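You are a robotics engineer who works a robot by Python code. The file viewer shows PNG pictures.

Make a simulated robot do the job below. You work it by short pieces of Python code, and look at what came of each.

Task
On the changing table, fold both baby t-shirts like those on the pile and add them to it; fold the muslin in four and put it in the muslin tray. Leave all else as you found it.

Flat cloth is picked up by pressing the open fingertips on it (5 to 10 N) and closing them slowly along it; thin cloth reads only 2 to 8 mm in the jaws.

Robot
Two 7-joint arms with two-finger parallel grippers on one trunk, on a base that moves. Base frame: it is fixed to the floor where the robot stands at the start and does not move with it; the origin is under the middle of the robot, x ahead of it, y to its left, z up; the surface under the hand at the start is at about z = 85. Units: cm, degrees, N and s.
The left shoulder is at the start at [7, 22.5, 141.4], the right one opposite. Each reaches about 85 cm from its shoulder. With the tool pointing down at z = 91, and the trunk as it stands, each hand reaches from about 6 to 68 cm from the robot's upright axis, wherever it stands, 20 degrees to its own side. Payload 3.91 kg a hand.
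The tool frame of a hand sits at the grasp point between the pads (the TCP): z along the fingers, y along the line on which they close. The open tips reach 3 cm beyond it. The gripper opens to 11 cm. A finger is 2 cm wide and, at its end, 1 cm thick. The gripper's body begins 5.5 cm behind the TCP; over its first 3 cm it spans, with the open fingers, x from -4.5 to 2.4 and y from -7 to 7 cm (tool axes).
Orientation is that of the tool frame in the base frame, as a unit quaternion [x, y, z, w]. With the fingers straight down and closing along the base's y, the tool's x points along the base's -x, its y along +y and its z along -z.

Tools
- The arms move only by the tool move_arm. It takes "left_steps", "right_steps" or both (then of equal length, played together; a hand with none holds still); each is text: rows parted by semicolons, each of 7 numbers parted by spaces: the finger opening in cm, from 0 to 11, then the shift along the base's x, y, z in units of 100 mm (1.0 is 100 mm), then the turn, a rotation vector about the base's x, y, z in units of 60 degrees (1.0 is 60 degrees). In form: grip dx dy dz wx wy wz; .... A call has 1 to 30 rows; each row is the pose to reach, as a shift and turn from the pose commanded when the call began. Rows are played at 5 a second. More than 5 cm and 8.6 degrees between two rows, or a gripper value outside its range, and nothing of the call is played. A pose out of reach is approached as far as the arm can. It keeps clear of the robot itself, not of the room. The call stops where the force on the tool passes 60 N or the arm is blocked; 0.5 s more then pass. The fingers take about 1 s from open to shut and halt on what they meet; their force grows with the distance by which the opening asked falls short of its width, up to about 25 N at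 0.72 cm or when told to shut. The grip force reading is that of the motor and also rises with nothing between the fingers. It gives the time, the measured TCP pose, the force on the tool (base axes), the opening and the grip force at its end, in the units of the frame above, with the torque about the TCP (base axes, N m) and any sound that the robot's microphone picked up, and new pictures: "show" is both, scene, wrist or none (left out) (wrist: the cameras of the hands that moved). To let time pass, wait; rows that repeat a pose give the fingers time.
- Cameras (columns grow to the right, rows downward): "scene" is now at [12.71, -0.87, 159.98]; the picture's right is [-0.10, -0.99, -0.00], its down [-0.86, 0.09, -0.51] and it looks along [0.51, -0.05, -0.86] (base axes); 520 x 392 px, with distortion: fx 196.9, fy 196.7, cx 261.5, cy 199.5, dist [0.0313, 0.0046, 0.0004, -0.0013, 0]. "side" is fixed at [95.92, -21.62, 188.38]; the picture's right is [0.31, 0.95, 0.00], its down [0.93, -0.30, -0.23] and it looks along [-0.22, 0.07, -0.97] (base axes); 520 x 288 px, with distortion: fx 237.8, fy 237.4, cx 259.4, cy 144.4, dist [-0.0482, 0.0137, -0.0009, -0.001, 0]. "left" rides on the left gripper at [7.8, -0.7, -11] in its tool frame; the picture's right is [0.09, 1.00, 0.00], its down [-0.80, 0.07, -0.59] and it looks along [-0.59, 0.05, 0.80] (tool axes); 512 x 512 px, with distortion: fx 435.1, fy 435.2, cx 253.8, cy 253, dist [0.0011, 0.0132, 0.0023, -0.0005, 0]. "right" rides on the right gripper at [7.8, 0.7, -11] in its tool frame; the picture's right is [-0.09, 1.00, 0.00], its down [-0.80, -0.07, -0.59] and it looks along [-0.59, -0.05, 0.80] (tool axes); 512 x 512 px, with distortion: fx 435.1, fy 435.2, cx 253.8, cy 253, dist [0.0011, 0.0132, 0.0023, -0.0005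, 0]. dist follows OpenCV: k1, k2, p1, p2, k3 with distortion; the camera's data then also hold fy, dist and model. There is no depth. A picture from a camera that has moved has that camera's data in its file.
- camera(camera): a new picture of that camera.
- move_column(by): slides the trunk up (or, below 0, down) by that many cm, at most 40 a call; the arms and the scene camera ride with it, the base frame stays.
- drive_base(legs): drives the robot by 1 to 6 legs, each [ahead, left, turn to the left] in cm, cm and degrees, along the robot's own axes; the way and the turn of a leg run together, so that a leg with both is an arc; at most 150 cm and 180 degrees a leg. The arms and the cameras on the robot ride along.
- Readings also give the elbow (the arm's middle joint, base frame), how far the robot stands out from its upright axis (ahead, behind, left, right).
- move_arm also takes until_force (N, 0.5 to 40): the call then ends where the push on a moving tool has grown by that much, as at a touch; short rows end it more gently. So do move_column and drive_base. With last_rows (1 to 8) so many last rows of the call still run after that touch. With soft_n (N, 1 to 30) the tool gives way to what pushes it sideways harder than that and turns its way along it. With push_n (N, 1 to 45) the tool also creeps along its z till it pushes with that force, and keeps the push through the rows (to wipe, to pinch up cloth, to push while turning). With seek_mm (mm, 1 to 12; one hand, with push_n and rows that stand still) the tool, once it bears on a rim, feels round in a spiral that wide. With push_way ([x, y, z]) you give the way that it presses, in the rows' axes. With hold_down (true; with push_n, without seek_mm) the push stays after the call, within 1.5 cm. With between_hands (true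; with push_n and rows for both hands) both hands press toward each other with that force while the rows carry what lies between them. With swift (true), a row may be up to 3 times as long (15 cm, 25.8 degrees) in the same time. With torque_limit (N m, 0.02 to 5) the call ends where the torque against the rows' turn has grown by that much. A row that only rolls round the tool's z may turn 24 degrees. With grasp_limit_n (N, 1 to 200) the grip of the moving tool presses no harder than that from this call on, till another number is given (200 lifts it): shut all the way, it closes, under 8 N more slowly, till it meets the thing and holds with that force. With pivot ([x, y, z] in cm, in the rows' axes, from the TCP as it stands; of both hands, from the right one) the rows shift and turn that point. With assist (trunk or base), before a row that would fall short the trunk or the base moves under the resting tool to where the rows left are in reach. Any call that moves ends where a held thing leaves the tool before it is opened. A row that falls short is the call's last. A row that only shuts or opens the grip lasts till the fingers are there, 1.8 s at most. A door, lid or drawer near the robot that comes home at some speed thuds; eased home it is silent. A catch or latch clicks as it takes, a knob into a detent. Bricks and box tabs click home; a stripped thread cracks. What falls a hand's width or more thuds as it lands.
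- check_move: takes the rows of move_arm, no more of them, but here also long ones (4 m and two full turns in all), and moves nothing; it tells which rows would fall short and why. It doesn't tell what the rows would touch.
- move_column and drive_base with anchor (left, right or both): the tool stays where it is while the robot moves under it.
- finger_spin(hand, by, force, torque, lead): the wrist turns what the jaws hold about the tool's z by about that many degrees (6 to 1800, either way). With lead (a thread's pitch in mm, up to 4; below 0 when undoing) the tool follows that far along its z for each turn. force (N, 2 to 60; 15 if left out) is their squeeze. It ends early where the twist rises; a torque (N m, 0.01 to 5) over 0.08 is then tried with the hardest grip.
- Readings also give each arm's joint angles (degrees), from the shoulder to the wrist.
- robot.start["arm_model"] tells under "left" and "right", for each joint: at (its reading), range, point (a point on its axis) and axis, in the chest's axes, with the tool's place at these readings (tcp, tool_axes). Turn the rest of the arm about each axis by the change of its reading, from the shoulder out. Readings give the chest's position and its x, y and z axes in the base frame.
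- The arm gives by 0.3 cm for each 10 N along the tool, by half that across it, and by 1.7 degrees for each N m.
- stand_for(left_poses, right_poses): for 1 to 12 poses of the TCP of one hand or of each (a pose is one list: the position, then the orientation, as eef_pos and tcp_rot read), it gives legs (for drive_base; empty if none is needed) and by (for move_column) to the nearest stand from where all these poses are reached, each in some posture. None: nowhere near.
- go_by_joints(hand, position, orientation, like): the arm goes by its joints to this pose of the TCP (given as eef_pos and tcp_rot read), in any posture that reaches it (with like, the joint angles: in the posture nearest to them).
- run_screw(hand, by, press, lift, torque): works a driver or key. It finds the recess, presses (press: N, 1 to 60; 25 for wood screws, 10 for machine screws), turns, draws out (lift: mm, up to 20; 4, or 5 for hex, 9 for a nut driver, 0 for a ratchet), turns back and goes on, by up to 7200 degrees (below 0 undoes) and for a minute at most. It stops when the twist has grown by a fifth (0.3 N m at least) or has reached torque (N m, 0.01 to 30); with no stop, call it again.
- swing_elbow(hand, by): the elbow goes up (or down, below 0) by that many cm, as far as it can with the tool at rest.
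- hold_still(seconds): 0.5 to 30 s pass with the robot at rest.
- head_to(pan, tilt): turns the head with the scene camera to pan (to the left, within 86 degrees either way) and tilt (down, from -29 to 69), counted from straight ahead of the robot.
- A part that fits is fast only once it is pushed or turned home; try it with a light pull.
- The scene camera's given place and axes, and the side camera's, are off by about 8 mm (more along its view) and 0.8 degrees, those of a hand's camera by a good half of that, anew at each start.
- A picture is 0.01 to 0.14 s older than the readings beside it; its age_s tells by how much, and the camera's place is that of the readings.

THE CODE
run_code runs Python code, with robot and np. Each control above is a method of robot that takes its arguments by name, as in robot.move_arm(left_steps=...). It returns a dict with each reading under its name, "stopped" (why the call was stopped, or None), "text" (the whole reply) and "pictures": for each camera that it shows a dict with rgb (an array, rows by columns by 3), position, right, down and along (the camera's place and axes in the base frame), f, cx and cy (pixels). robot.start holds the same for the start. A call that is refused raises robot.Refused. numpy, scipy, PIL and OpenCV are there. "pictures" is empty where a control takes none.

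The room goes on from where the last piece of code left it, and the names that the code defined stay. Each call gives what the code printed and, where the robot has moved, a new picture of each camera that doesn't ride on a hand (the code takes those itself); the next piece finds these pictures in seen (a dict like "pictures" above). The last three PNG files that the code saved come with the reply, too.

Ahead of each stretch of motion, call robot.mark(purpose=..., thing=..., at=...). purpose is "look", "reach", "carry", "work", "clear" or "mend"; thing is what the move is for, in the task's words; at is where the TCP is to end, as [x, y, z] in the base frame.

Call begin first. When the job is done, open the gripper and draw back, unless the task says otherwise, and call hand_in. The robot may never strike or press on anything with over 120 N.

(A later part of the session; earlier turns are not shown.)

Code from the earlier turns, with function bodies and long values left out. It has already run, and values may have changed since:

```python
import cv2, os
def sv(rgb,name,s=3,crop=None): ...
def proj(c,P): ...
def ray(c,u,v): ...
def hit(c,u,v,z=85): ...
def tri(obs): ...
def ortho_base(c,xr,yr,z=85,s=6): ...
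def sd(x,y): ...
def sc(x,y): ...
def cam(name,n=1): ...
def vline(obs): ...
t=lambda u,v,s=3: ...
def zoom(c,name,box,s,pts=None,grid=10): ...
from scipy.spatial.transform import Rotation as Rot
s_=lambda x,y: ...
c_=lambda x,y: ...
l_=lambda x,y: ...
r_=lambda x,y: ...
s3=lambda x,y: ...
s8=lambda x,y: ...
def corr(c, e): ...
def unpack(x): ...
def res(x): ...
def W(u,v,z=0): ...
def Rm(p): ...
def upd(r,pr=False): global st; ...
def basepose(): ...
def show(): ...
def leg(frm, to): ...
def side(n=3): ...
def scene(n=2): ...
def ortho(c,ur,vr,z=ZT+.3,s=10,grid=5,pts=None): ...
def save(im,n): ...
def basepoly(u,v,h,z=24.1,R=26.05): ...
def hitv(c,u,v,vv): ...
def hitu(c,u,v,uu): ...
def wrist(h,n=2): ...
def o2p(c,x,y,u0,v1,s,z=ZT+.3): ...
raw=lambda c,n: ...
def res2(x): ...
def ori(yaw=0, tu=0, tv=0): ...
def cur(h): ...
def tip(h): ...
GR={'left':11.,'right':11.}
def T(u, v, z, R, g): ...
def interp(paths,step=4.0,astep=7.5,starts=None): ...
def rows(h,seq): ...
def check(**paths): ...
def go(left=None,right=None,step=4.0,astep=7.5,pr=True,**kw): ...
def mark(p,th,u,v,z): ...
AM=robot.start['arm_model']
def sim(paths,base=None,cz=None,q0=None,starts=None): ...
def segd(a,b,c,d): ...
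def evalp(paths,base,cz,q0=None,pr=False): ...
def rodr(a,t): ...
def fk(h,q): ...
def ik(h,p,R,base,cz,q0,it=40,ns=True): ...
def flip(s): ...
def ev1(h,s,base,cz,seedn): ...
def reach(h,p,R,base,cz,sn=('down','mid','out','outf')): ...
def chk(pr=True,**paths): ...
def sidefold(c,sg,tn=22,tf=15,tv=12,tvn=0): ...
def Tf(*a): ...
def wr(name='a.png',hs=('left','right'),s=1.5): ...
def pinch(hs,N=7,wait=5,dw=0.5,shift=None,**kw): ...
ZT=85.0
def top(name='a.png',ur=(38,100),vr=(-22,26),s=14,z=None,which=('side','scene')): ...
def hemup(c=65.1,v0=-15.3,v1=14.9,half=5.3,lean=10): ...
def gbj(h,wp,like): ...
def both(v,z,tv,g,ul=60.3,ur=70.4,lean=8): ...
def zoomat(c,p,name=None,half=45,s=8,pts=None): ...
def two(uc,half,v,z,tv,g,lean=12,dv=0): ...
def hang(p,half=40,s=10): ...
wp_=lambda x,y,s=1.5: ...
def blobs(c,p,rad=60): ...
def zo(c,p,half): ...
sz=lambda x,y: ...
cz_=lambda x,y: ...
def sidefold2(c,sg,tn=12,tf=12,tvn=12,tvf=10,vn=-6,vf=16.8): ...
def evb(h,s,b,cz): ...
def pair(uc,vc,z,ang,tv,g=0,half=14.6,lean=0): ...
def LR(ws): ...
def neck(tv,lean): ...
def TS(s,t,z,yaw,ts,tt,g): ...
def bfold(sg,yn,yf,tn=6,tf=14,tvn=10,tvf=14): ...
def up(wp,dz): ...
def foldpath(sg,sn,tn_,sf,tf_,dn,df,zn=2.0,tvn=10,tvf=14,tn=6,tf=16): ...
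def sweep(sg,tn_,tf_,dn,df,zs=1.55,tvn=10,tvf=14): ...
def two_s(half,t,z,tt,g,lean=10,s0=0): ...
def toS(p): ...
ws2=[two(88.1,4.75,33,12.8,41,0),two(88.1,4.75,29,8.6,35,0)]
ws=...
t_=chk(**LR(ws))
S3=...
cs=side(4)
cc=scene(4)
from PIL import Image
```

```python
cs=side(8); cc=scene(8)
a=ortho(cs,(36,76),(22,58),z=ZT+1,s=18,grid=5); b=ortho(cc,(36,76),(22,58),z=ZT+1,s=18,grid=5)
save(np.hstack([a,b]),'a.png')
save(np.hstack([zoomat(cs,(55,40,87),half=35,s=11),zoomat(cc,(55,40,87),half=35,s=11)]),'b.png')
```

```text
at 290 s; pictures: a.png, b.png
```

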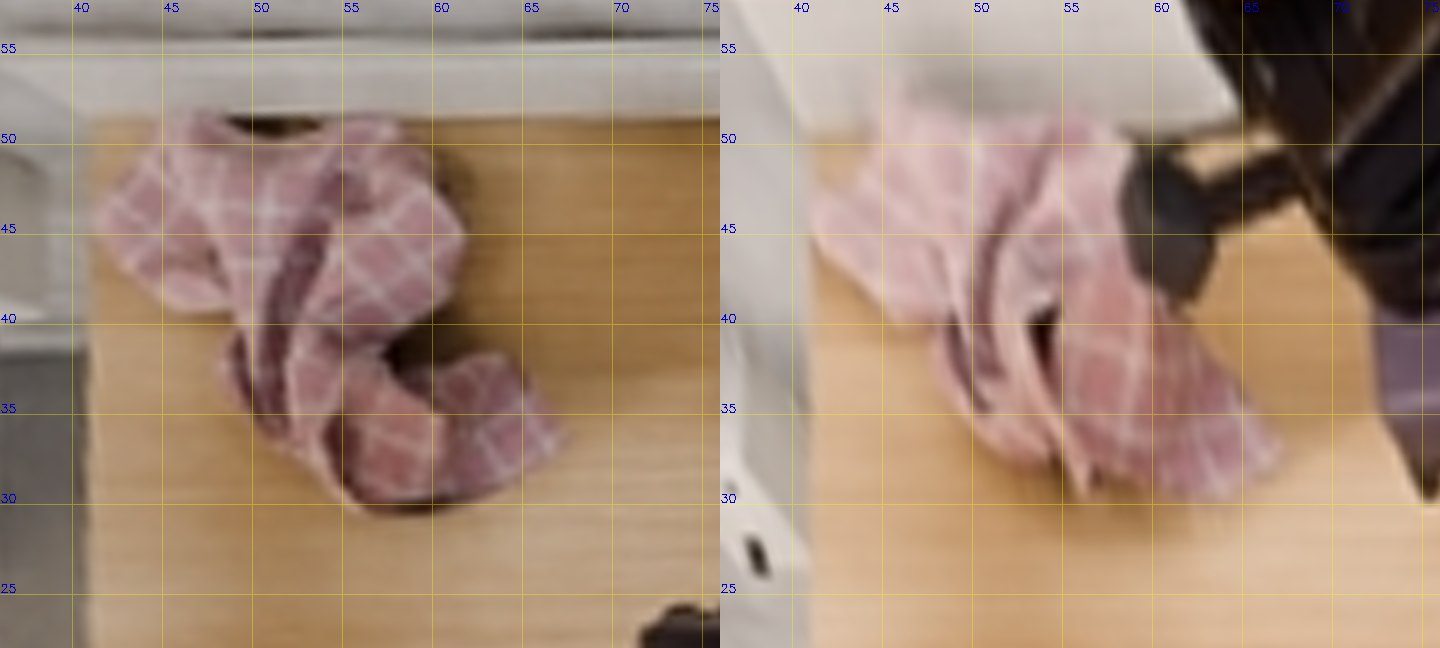

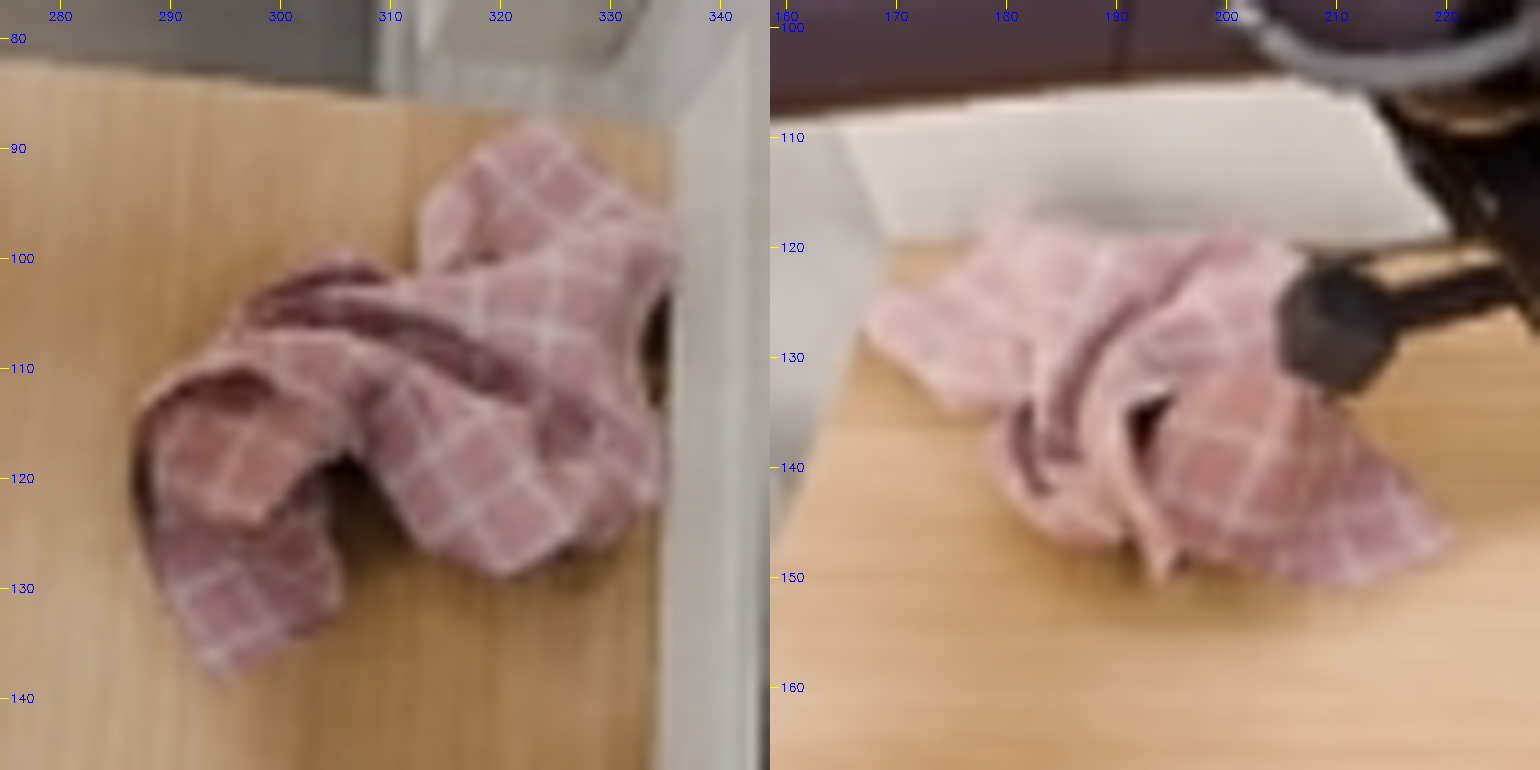

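```python
print(AM['left']['range'])
def oriD(yaw,tilt,dirdeg):  # tips lean by tilt toward room direction dirdeg
    d=np.radians(dirdeg); return Rot.from_rotvec(np.radians(tilt)*np.array([np.sin(d),-np.cos(d),0]))*ori(yaw)
print(oriD(0,30,90).apply([0,0,1]), ori(0,0,30).apply([0,0,1]))
for tilt in (20,26,32):
    R=oriD(-17,tilt,73)
    print('tilt',tilt)
    sim({'left':[T(66,31.5,7,R,4),T(65.6,33.8,.5,R,4)]})
R=oriD(-17,28,73)
sim({'left':[T(66,31.5,7,R,4),T(65.6,33.8,.5,R,4),T(66,28,18,oriD(-30,32,80),0),T(70,16,35,oriD(-60,45,80),0),T(76,6,50,oriD(-90,65,80),0)]})
```

```text
[[-66.0, 170.0], [-23.0, 147.0], [-147.0, 147.0], [2.0, 144.0], [-84.0, 84.0], [-115.0, 115.0], [-172.0, 172.0]]
[ 0.         0.5       -0.8660254] [ 0.         0.5       -0.8660254]
tilt 20
l [66. 31. 95.] err 0.0 [  83   -1 -144   12  -37   43  121] elb [ 64.  -9. 123.] wr [ 64.  24. 113.]
l [65. 33. 88.] err 2.9 [  80    3 -144   19  -25   33  128] elb [ 65. -10. 119.] wr [ 63.  23. 106.]
tilt 26
l [66. 30. 95.] err 0.0 [  84   11 -108   25  -49   13   96] elb [ 59.  -9. 124.] wr [ 63.  22. 112.]
l [65. 33. 88.] err 1.5 [  75    2 -136   11  -27   30  118] elb [ 63. -10. 119.] wr [ 63.  23. 105.]
tilt 32
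l [66. 30. 95.] err 0.0 [  83   21 -104   42  -42    3   98] elb [ 54. -10. 124.] wr [ 63.  20. 111.]
l [65. 32. 88.] err 0.0 [  73    1 -141    8  -19   31  124] elb [ 63. -10. 118.] wr [ 62.  23. 104.]
l [66. 30. 95.] err 0.0 [  84   15 -106   33  -47    9   97] elb [ 57.  -9. 125.] wr [ 63.  22. 111.]
l [65. 32. 88.] err 1.1 [  76    3 -138   14  -24   29  122] elb [ 63. -10. 120.] wr [ 63.  23. 105.]
l [ 66.  26. 106.] err 0.0 [ 104   29 -117   67  -48    3  103] elb [ 50. -12. 134.] wr [ 64.  17. 122.]
l [ 70.  14. 122.] err 0.0 [ 130   45 -115  109  -58   -8   93] elb [ 43. -21. 142.] wr [ 67.   1. 136.]
l [ 76.   3. 136.] err 0.0 [ 151   44 -105  129  -68  -12   87] elb [ 44. -27. 148.] wr [ 73. -14. 144.]
at 290 s; pictures: none, as the robot has not moved
```

```python
for tilt in (28,32,36):
    R=oriD(-17,tilt,73)
    print(tilt); chk(left=[T(66,31.5,7,R,4),T(65.6,33.8,0,R,4)])
# tray reach
import itertools,time
t0=time.time()
for hd in (66,72,78):
  for cz in (112,120,128):
    for tv in (55,70):
        out=[]
        for h,u in (('left',115),('right',131)):
            best=None
            for v in range(36,54,2):
                R=Rot.from_rotvec([0,0,np.radians(hd-90)])*ori(-90 if h=='left' else 90,0,tv)
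                m=ev1(h,[T(u,v,20,R,0)],(94.5,-44.8,hd),cz,['outf'])
                if m[0]<0: break
                best=(v,m[0])
            out.append(best)
        print(hd,cz,tv,out)
print(time.time()-t0)
```

```text
28
every row is in reach
32
every row is in reach
36
every row is in reach
66 112 55 [(44, 12), None]
66 112 70 [(48, 20), (36, 10)]
66 120 55 [(44, 18), None]
66 120 70 [(48, 17), (36, 9)]
66 128 55 [(44, 15), None]
66 128 70 [(46, 23), None]
72 112 55 [(42, 7), (38, 5)]
72 112 70 [(46, 5), (40, 10)]
72 120 55 [(42, 9), (38, 5)]
72 120 70 [(44, 16), (40, 7)]
72 128 55 [(42, 4), (36, 13)]
72 128 70 [(44, 5), (38, 15)]
78 112 55 [(38, 2), (38, 21)]
78 112 70 [(42, 2), (42, 24)]
78 120 55 [(38, 2), (40, 16)]
78 120 70 [(40, 7), (42, 23)]
78 128 55 [(36, 6), (40, 13)]
78 128 70 [(38, 9), (40, 28)]
0.7560555934906006
at 290 s; pictures: scene, side
```

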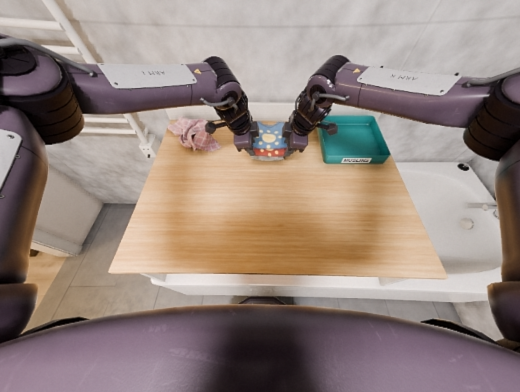

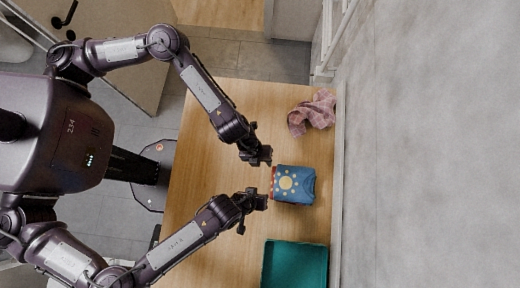

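```python
RA=oriD(-17,32,73)
mark('reach','muslin corner',65.6,33.8,0.7)
go(left=[T(76,23.5,12,oriD(-62,24,65),4.2),T(65.2,31.3,5.5,RA,4.2)])
cl=wrist('left',2)
save(cv2.resize(cl['rgb'],None,fx=2,fy=2,interpolation=cv2.INTER_CUBIC),'b.png')
cs=side(3)
save(np.hstack([ortho(cl,(52,76),(24,48),z=ZT+.3,s=30,grid=2),ortho(cs,(52,76),(24,48),z=ZT+.3,s=30,grid=2)]),'a.png')
```

```text
["left joints allow a turn about the tool's z of: [300.0, -240.0]", 'stops so far: 1']
t 292.7 stopped None base uvh [ 86.  -45.2  90.8] chest z 128.35 out [78.0, 26.0, 40.0, 41.0]
left uvz [64.74 29.83 93.02] w 4.21 ff 0.1 F [ 1.5 -0.9  0.4] elb [ 53. -10. 124.] q [82, 24, -103, 47, -41, 1, 99]
right uvz [94.64 20.06 99.85] w 3.84 ff 0.1 F [ 1.9 -0.9  2.3] elb [119.  -9. 131.] q [97, 24, -109, 73, -56, 4, 52]
rows 10 {'left': [65.19, 31.35, 5.47]} err {'left': 0.06}
at 293 s; pictures: scene, side, b.png, a.png
```

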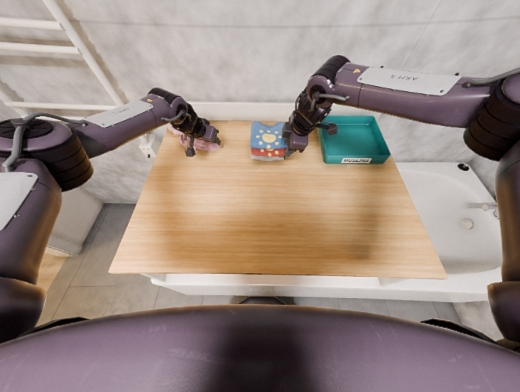

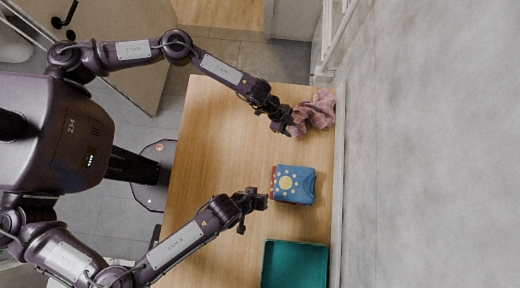

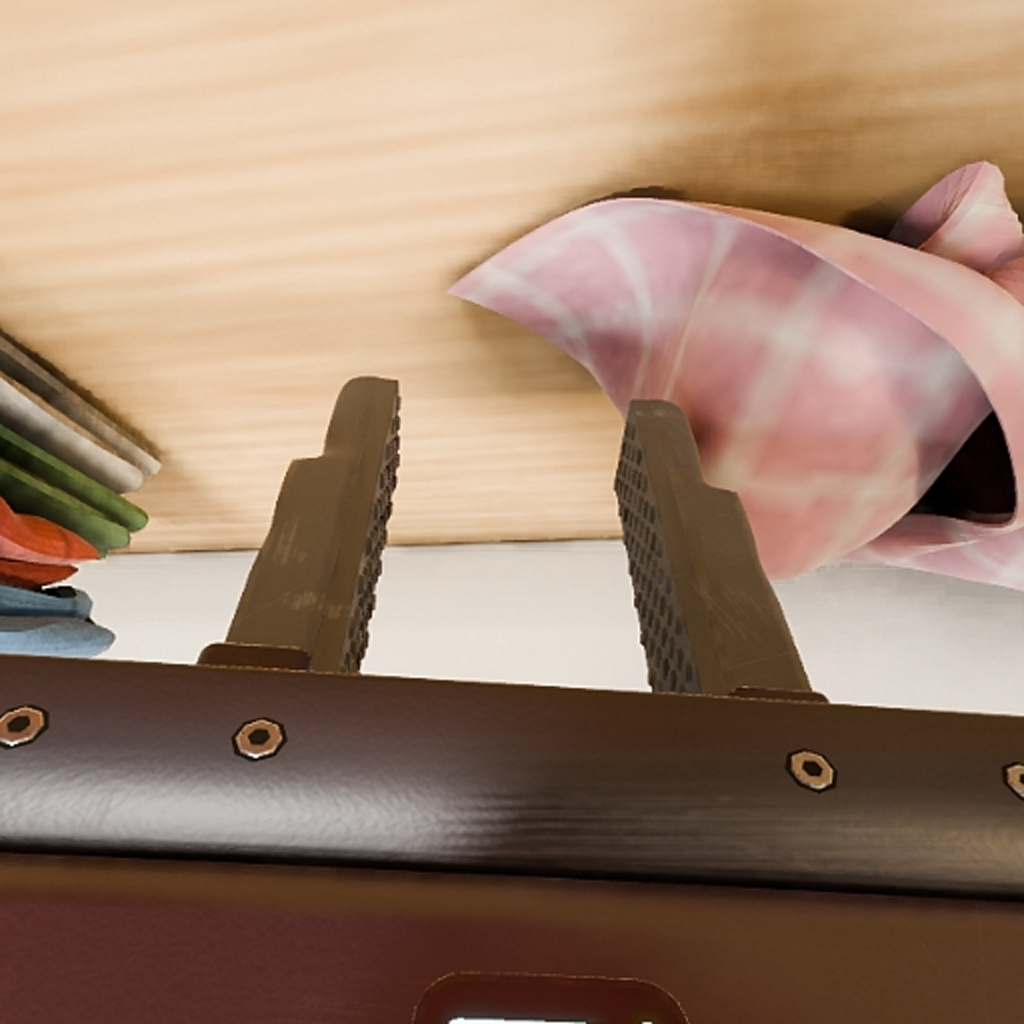

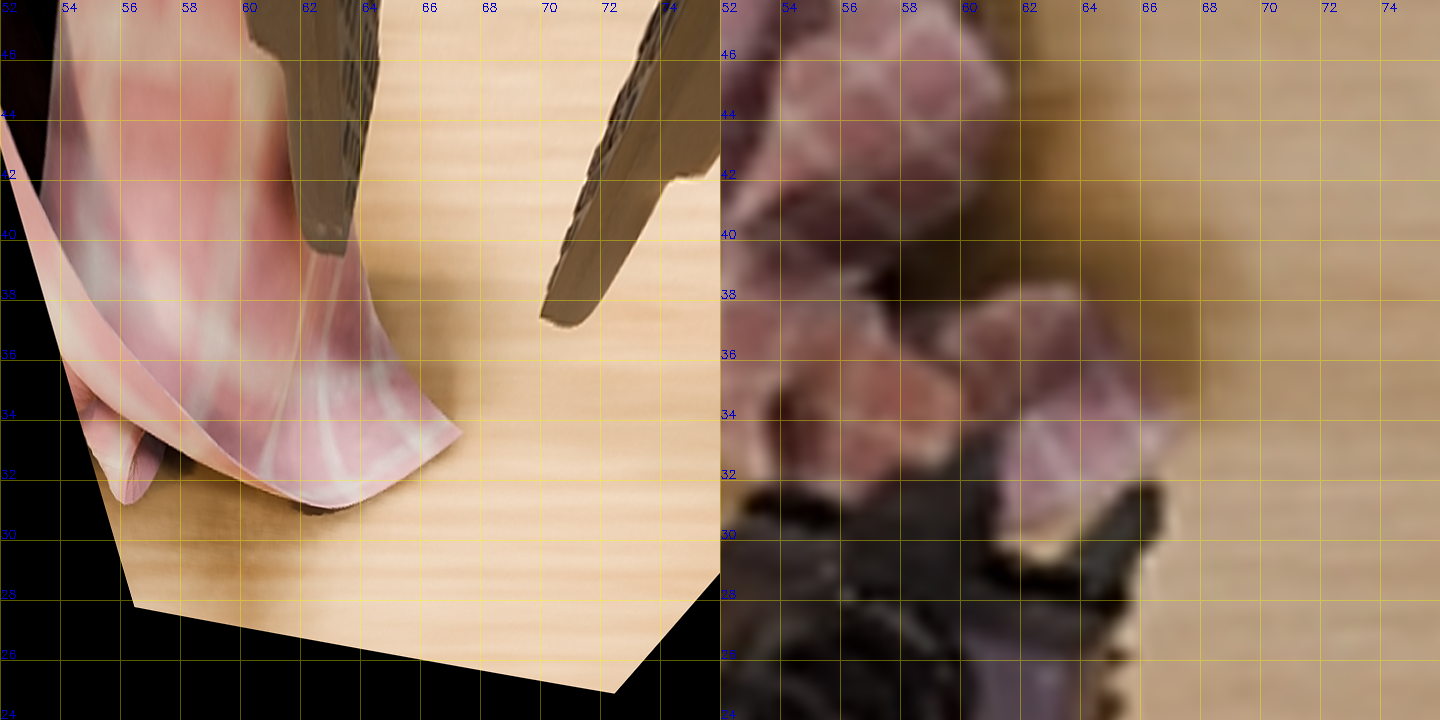

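```python
mark('reach','muslin corner',65.8,34.5,0.7)
go(left=[T(65.8,34.3,3,RA,4.2),T(65.8,34.5,1.0,RA,4.2)],step=2.5)
d=np.array([np.cos(np.radians(163)),np.sin(np.radians(163)),0])
pinch(['left'],N=7,wait=4,dw=0.4,shift={'left':d*1.3})
cl=wrist('left',2)
save(cv2.resize(cl['rgb'][:400][::-1,::-1],None,fx=2,fy=2,interpolation=cv2.INTER_CUBIC),'b.png')
```

```text
["left joints allow a turn about the tool's z of: [300.0, -50.0]", 'stops so far: 1']
t 294.0 stopped None base uvh [ 86.  -45.2  90.8] chest z 128.45 out [82.0, 26.0, 29.0, 41.0]
left uvz [65.38 33.34 88.37] w 4.21 ff 0.1 F [ 0.6 -0.6 -0.6] elb [ 64. -10. 119.] q [74, 1, -135, 8, -23, 30, 118]
right uvz [94.65 20.08 99.83] w 3.84 ff 0.0 F [ 2.9 -0.4  1.5] elb [119.  -9. 131.] q [97, 24, -109, 73, -55, 4, 52]
rows 3 {'left': [65.85, 34.86, 0.83]} err {'left': 0.4}
['left hand out of reach, approached as far as the arm can: row 3 (row 3: joint 3 at its end (1 is at the shoulder); short by 0.0 cm and 0.0 degrees)', "left joints allow a turn about the tool's z of: [40.0, -30.0]", 'stops so far: 1']
t 294.7 stopped None base uvh [ 86.  -45.2  90.8] chest z 128.46 out [82.0, 26.0, 29.0, 41.0]
left uvz [65.37 33.51 88.15] w 4.23 ff 0.0 F [ 1.  -0.1  4.2] elb [ 64. -10. 118.] q [73, 1, -145, 8, -16, 32, 129]
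right uvz [94.69 20.04 99.87] w 3.84 ff 0.0 F [ 3.  -0.6  1.5] elb [119.  -9. 131.] q [97, 24, -109, 73, -55, 4, 52]
{'left': [65.82, 35.05, 0.61]}
at 295 s; pictures: scene, side, b.png
```

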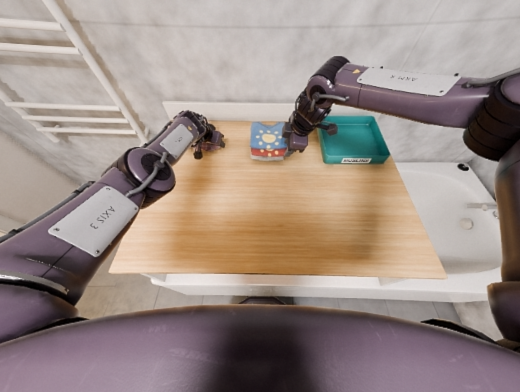

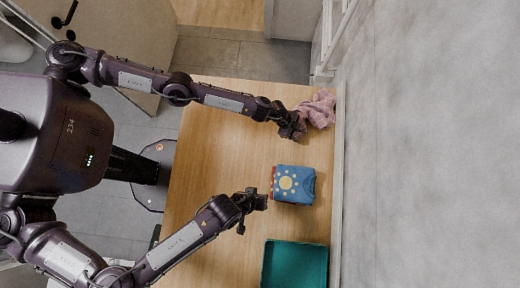

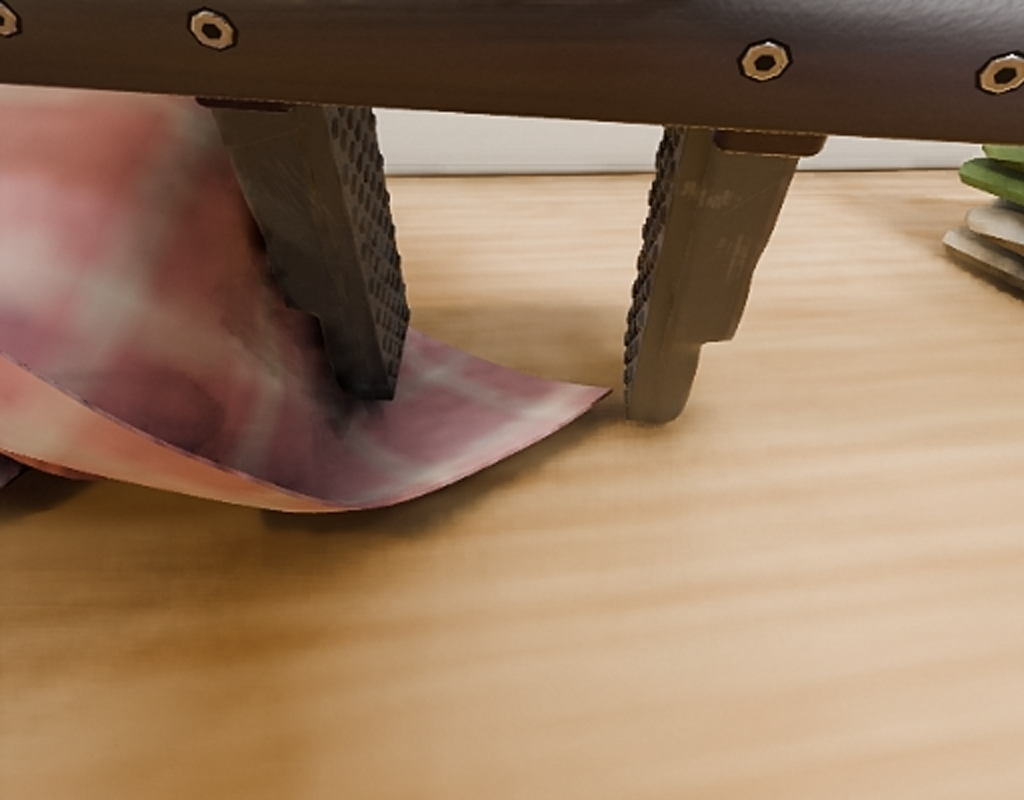

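```python
GR['left']=4.2
p,R=cur('left')
ws=[(p+np.array([-1.2,0.0,-0.05])*(i+1)/8,R,g) for i,g in enumerate(np.linspace(4.2,0,9)[1:])]
ws+=[ws[-1]]*2
t=chk(left=ws)
if t.startswith('every'):
    go(left=ws)
cl=wrist('left',2)
save(cv2.resize(cl['rgb'][:400][::-1,::-1],None,fx=2,fy=2,interpolation=cv2.INTER_CUBIC),'b.png')
```

```text
every row is in reach
["left joints allow a turn about the tool's z of: [40.0, -30.0]", 'stops so far: 1']
t 296.8 stopped None base uvh [ 86.  -45.2  90.8] chest z 128.43 out [81.0, 26.0, 30.0, 41.0]
left uvz [64.28 33.56 88.15] w 0.23 ff 3.2 F [1.  1.8 4.6] elb [ 63. -10. 119.] q [74, 3, -146, 10, -14, 32, 130]
right uvz [94.69 20.06 99.84] w 3.84 ff 0.0 F [ 2.4 -0.1  1.6] elb [119.  -9. 131.] q [97, 24, -109, 73, -56, 4, 52]
rows 10 {'left': [64.76, 35.09, 0.61]} err {'left': 0.13}
at 297 s; pictures: scene, side, b.png
```

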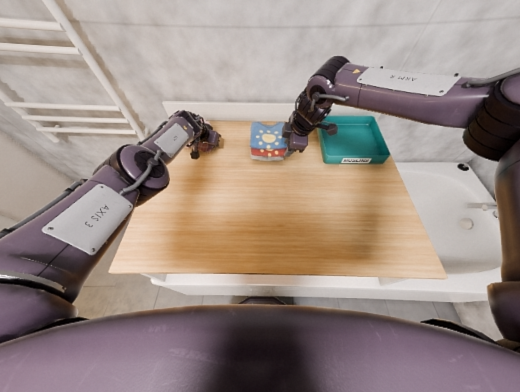

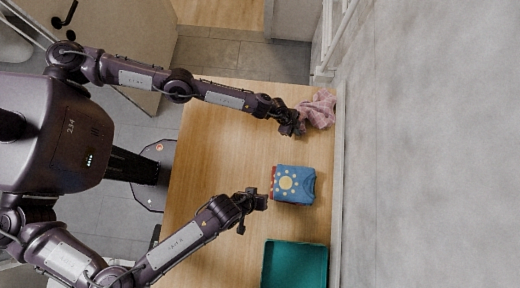

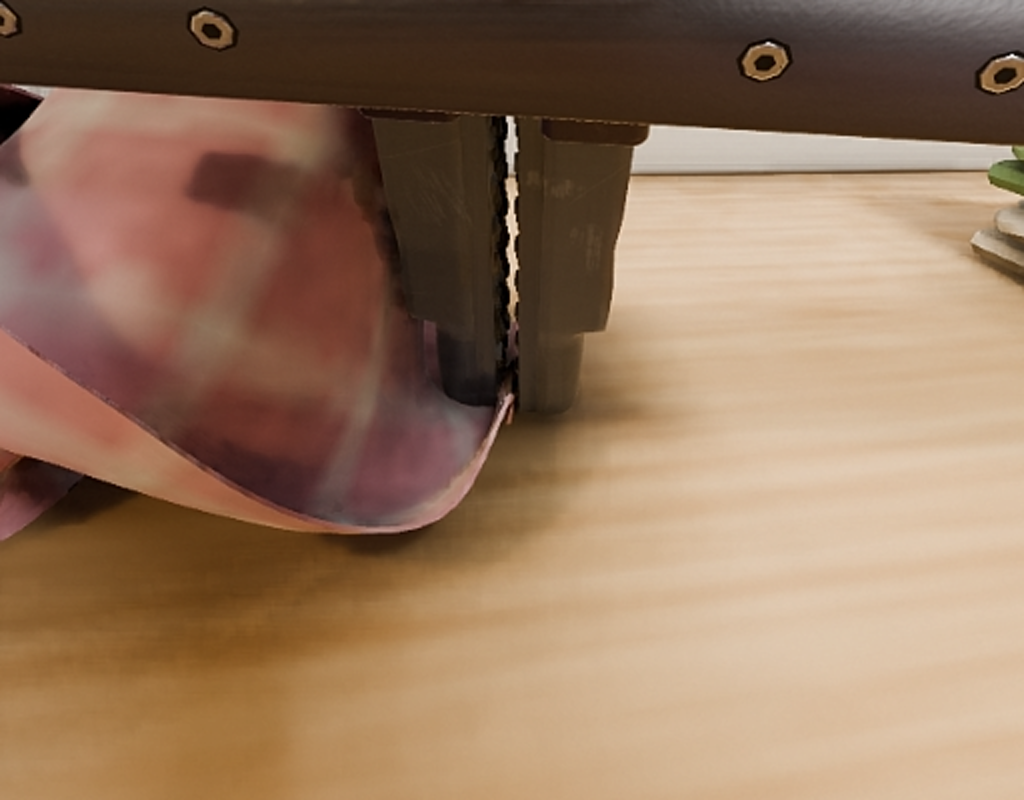

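```python
ws=[T(64.8,34.5,2.5,RA,0),T(65.5,31,10,oriD(-22,33,75),0),T(68,22,20,oriD(-50,38,80),0),T(72,12,27,oriD(-80,46,85),0)]
sim({'left':ws})
t=chk(left=ws)
if t.startswith('every'):
    mark('carry','muslin',72,12,27)
    go(left=ws,step=[2,3,4,4])
    C3,S3,cl,cr=hang((68,20,98),half=50,s=8)
```

```text
l [64. 33. 90.] err 0.0 [  75    2 -142    8  -20   33  125] elb [ 63. -10. 119.] wr [ 61.  23. 106.]
l [65. 29. 98.] err 0.0 [  88   25 -108   51  -42    2   99] elb [ 52. -11. 127.] wr [ 62.  19. 113.]
l [ 68.  20. 107.] err 0.0 [ 105   41 -111   91  -49  -13   88] elb [ 45. -15. 134.] wr [ 66.   9. 122.]
l [ 72.  10. 114.] err 0.0 [ 121   43 -115  119  -59  -25   82] elb [ 44. -19. 140.] wr [ 71.  -4. 127.]
every row is in reach
["left joints allow a turn about the tool's z of: [260.0, -90.0]", 'stops so far: 1']
t 300.6 stopped None base uvh [ 86.  -45.2  90.8] chest z 128.38 out [68.0, 26.0, 49.0, 41.0]
left uvz [ 71.86   9.5  113.98] w 0.25 ff 3.4 F [ 0.1 -0.5  1.8] elb [ 45. -19. 142.] q [129, 41, -122, 123, -56, -23, 87]
right uvz [94.66 20.08 99.84] w 3.84 ff 0.0 F [ 1.3 -0.6  1.4] elb [119.  -9. 131.] q [97, 24, -109, 72, -56, 4, 52]
rows 13 {'left': [72.04, 11.66, 26.9]} err {'left': 0.37}
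at 301 s; pictures: scene, side, a.png, b.png
```

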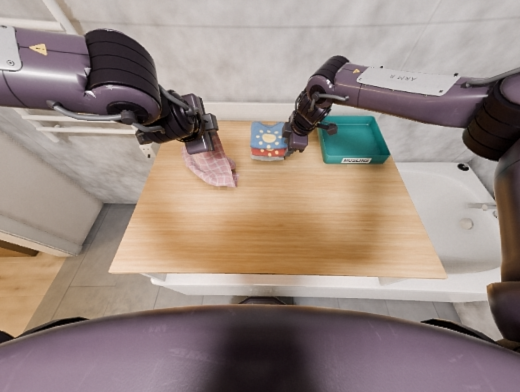

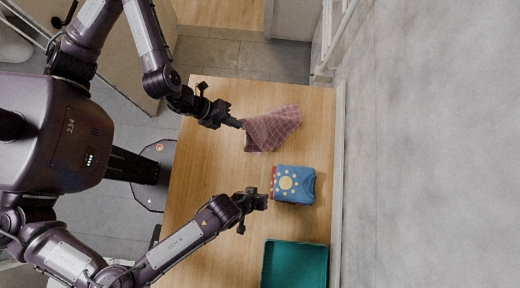

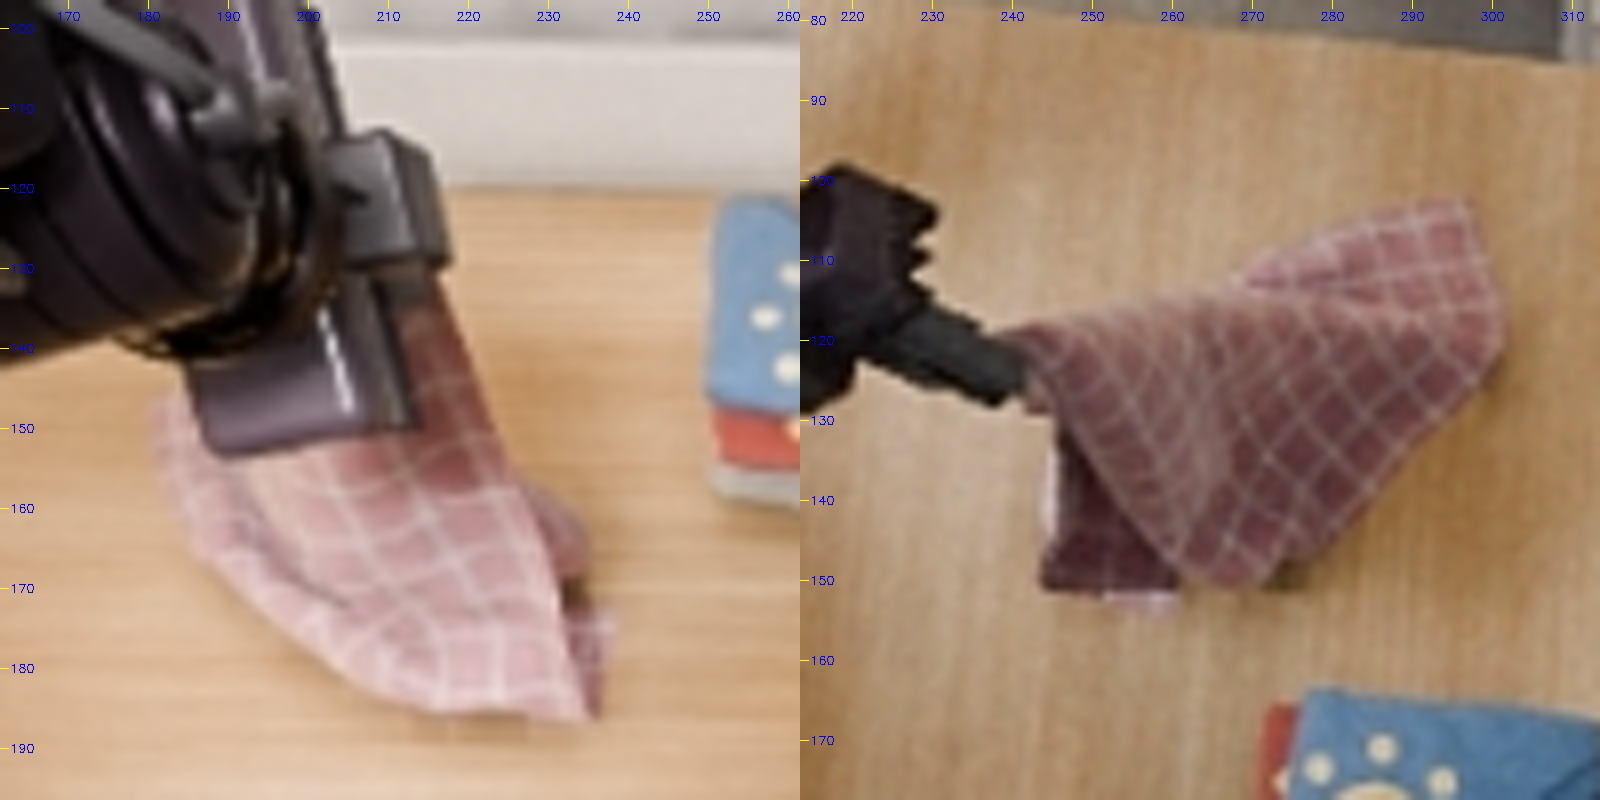

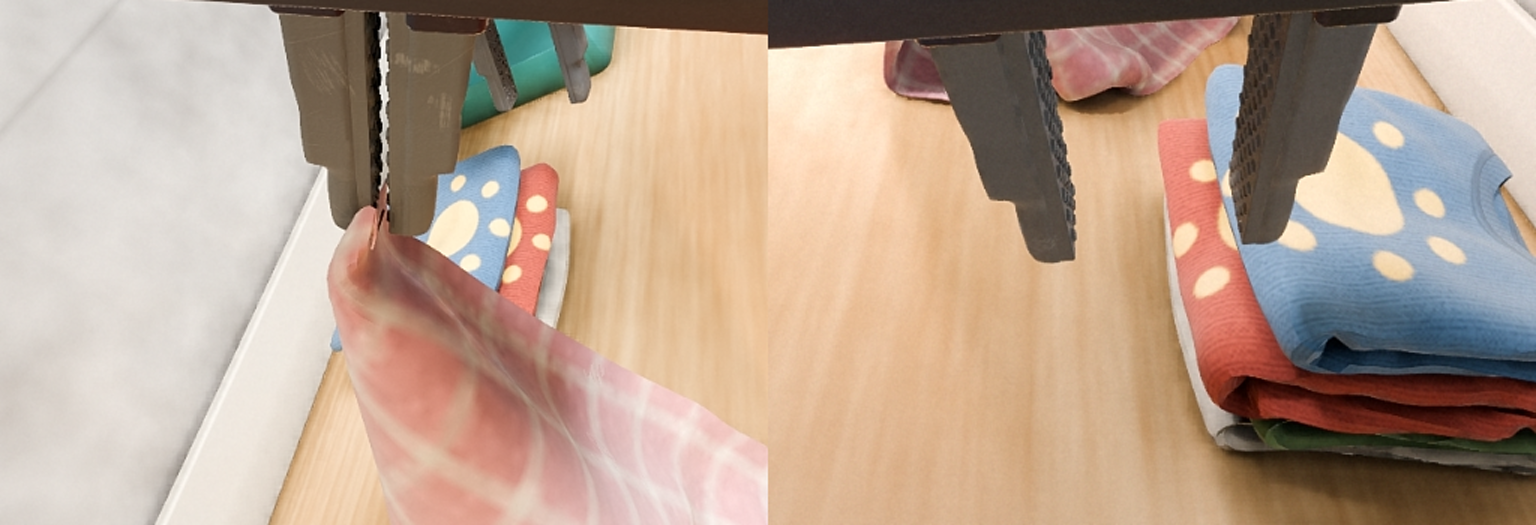

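```python
cs=side(8); cc=scene(8); cr=wrist('right',3); cl=wrist('left',3)
save(np.hstack([ortho(cs,(48,86),(2,44),z=ZT+.3,s=18),ortho(cc,(48,86),(2,44),z=ZT+.3,s=18)]),'a.png')
save(np.hstack([cv2.resize(c['rgb'][::-1,::-1],None,fx=1.5,fy=1.5,interpolation=cv2.INTER_CUBIC) for c in (cl,cr)]),'b.png')
save(np.hstack([zoomat(cs,(73,17,88),half=22,s=17),zoomat(cc,(73,17,88),half=22,s=17)]),'c.png')
```

```text
at 301 s; pictures: a.png, b.png, c.png
```

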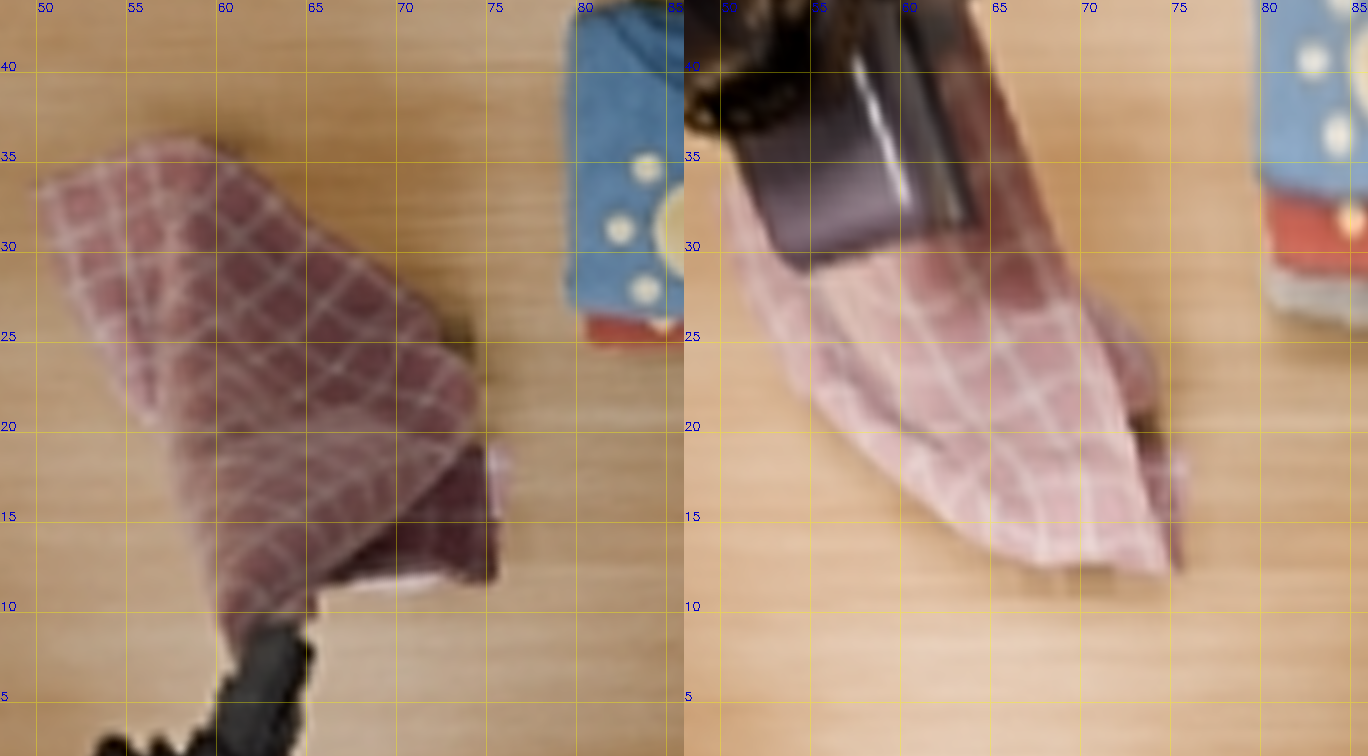

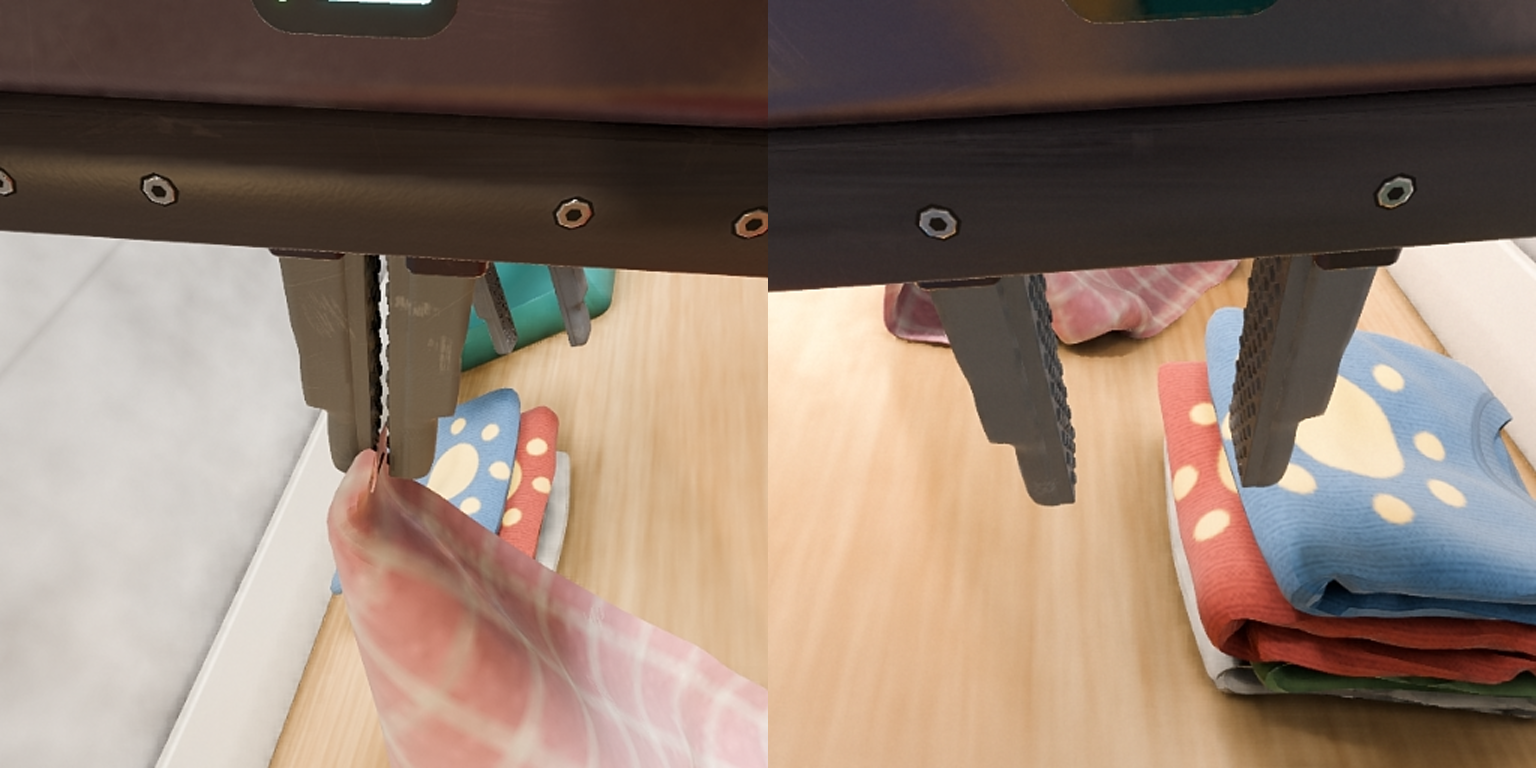

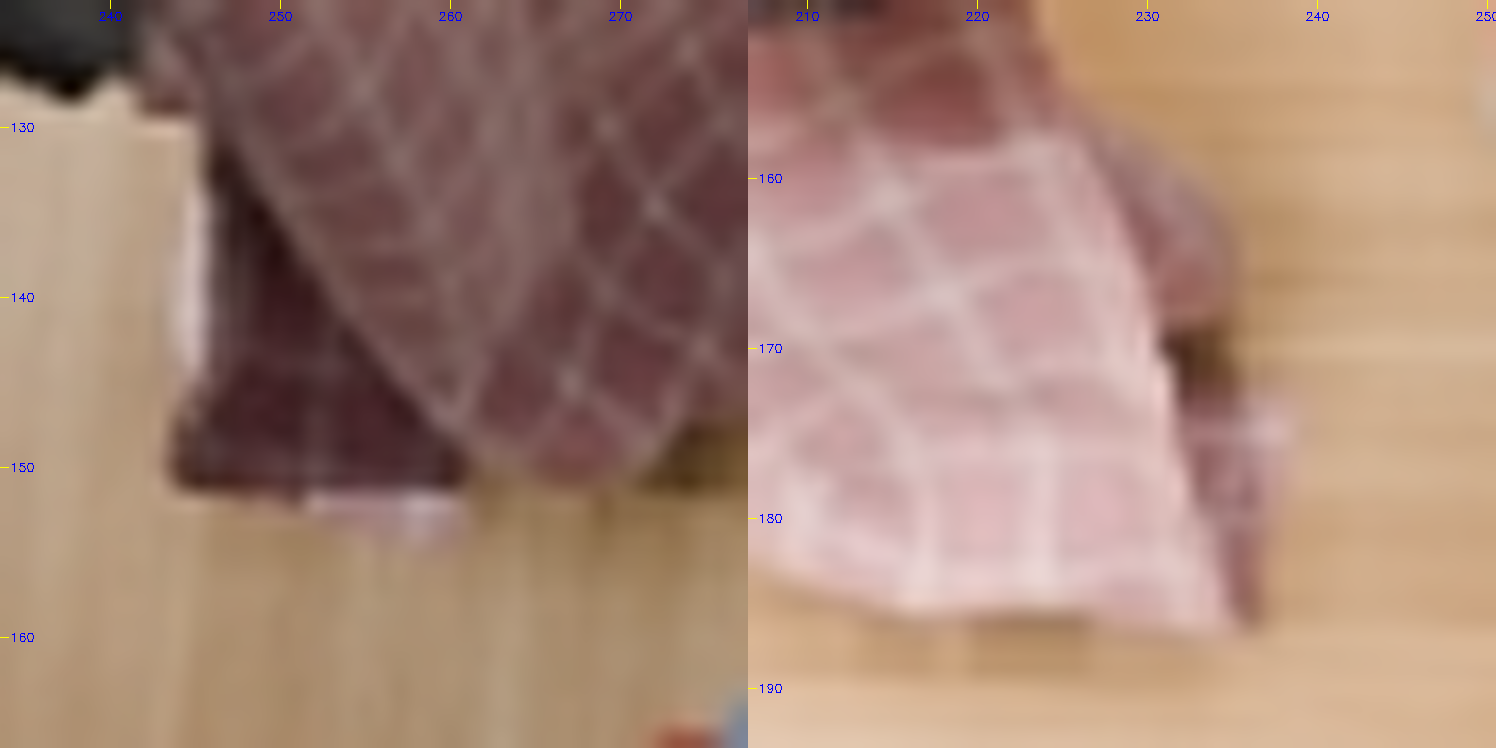

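```python
wl=[T(75,7,49,oriD(-85,54,85),0),T(78,3,54,oriD(-90,60,85),0)]
wrr=[T(100,10,27,ori(90,-22,20),4.5),T(104,0,24,ori(90,-35,20),5)]
sim({'left':wl,'right':wrr},cz=144,starts={h:(cur(h)[0]+[0,0,15.6],cur(h)[1],GR[h]) for h in('left','right')})
```

```text
l [ 75.   5. 136.] err 0.0 [ 142   35 -122  132  -60  -23   97] elb [ 47. -22. 164.] wr [ 73. -11. 147.]
l [ 78.   0. 140.] err 0.0 [ 151   27 -115  138  -67  -19  108] elb [ 51. -25. 168.] wr [ 76. -16. 150.]
r [101.   9. 115.] err 0.0 [  95   54 -109  105  -45   -2   50] elb [131. -18. 145.] wr [108.   3. 131.]
r [106.  -1. 111.] err 0.0 [  87   79 -113  119  -30    3   36] elb [137. -30. 143.] wr [116.  -7. 126.]
at 301 s; pictures: none, as the robot has not moved
```

```python
mark('carry','muslin',78,3,54)
upd(robot.move_column(by=15.3),1)
t=chk(left=wl,right=wrr)
if t.startswith('every'):
    go(left=wl,right=wrr,step=3)
    C3,S3,cl,cr=hang((78,3,110),half=60,s=6)
    cr=wrist('right',2); save(cv2.resize(cr['rgb'][::-1,::-1],None,fx=1.8,fy=1.8,interpolation=cv2.INTER_CUBIC),'b.png')
```

```text
t 303.4 stopped None base uvh [ 86.  -45.2  90.8] chest z 143.69 out [69.0, 26.0, 49.0, 41.0]
left uvz [ 71.78   9.58 129.21] w 0.25 ff 3.7 F [-0.2 -0.8 -1.2] elb [ 45. -19. 158.] q [129, 41, -123, 123, -56, -23, 87]
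right uvz [ 94.67  20.13 115.  ] w 3.84 ff 0.0 F [ 3.3 -0.6  2. ] elb [119.  -9. 146.] q [96, 24, -109, 73, -55, 4, 52]
every row is in reach
["left joints allow a turn about the tool's z of: [280.0, -60.0]", "right joints allow a turn about the tool's z of: [130.0, -210.0]", 'stops so far: 1']
t 306.6 stopped None base uvh [ 86.  -45.2  90.8] chest z 143.71 out [48.0, 26.0, 43.0, 59.0]
left uvz [ 77.96   0.17 140.7 ] w 0.25 ff 3.6 F [ 0.9  2.1 -1.6] elb [ 50. -23. 166.] q [147, 31, -108, 139, -74, -18, 108]
right uvz [105.84  -1.1  111.5 ] w 5.04 ff 0.0 F [ 1.6 -1.1  1.1] elb [138. -30. 143.] q [86, 80, -112, 121, -31, 3, 36]
rows 9 {'left': [78.19, 2.75, 54.19], 'right': [104.15, -0.12, 24.22]} err {'left': 0.36, 'right': 0.29}
at 309 s; pictures: scene, side, a.png, b.png
```

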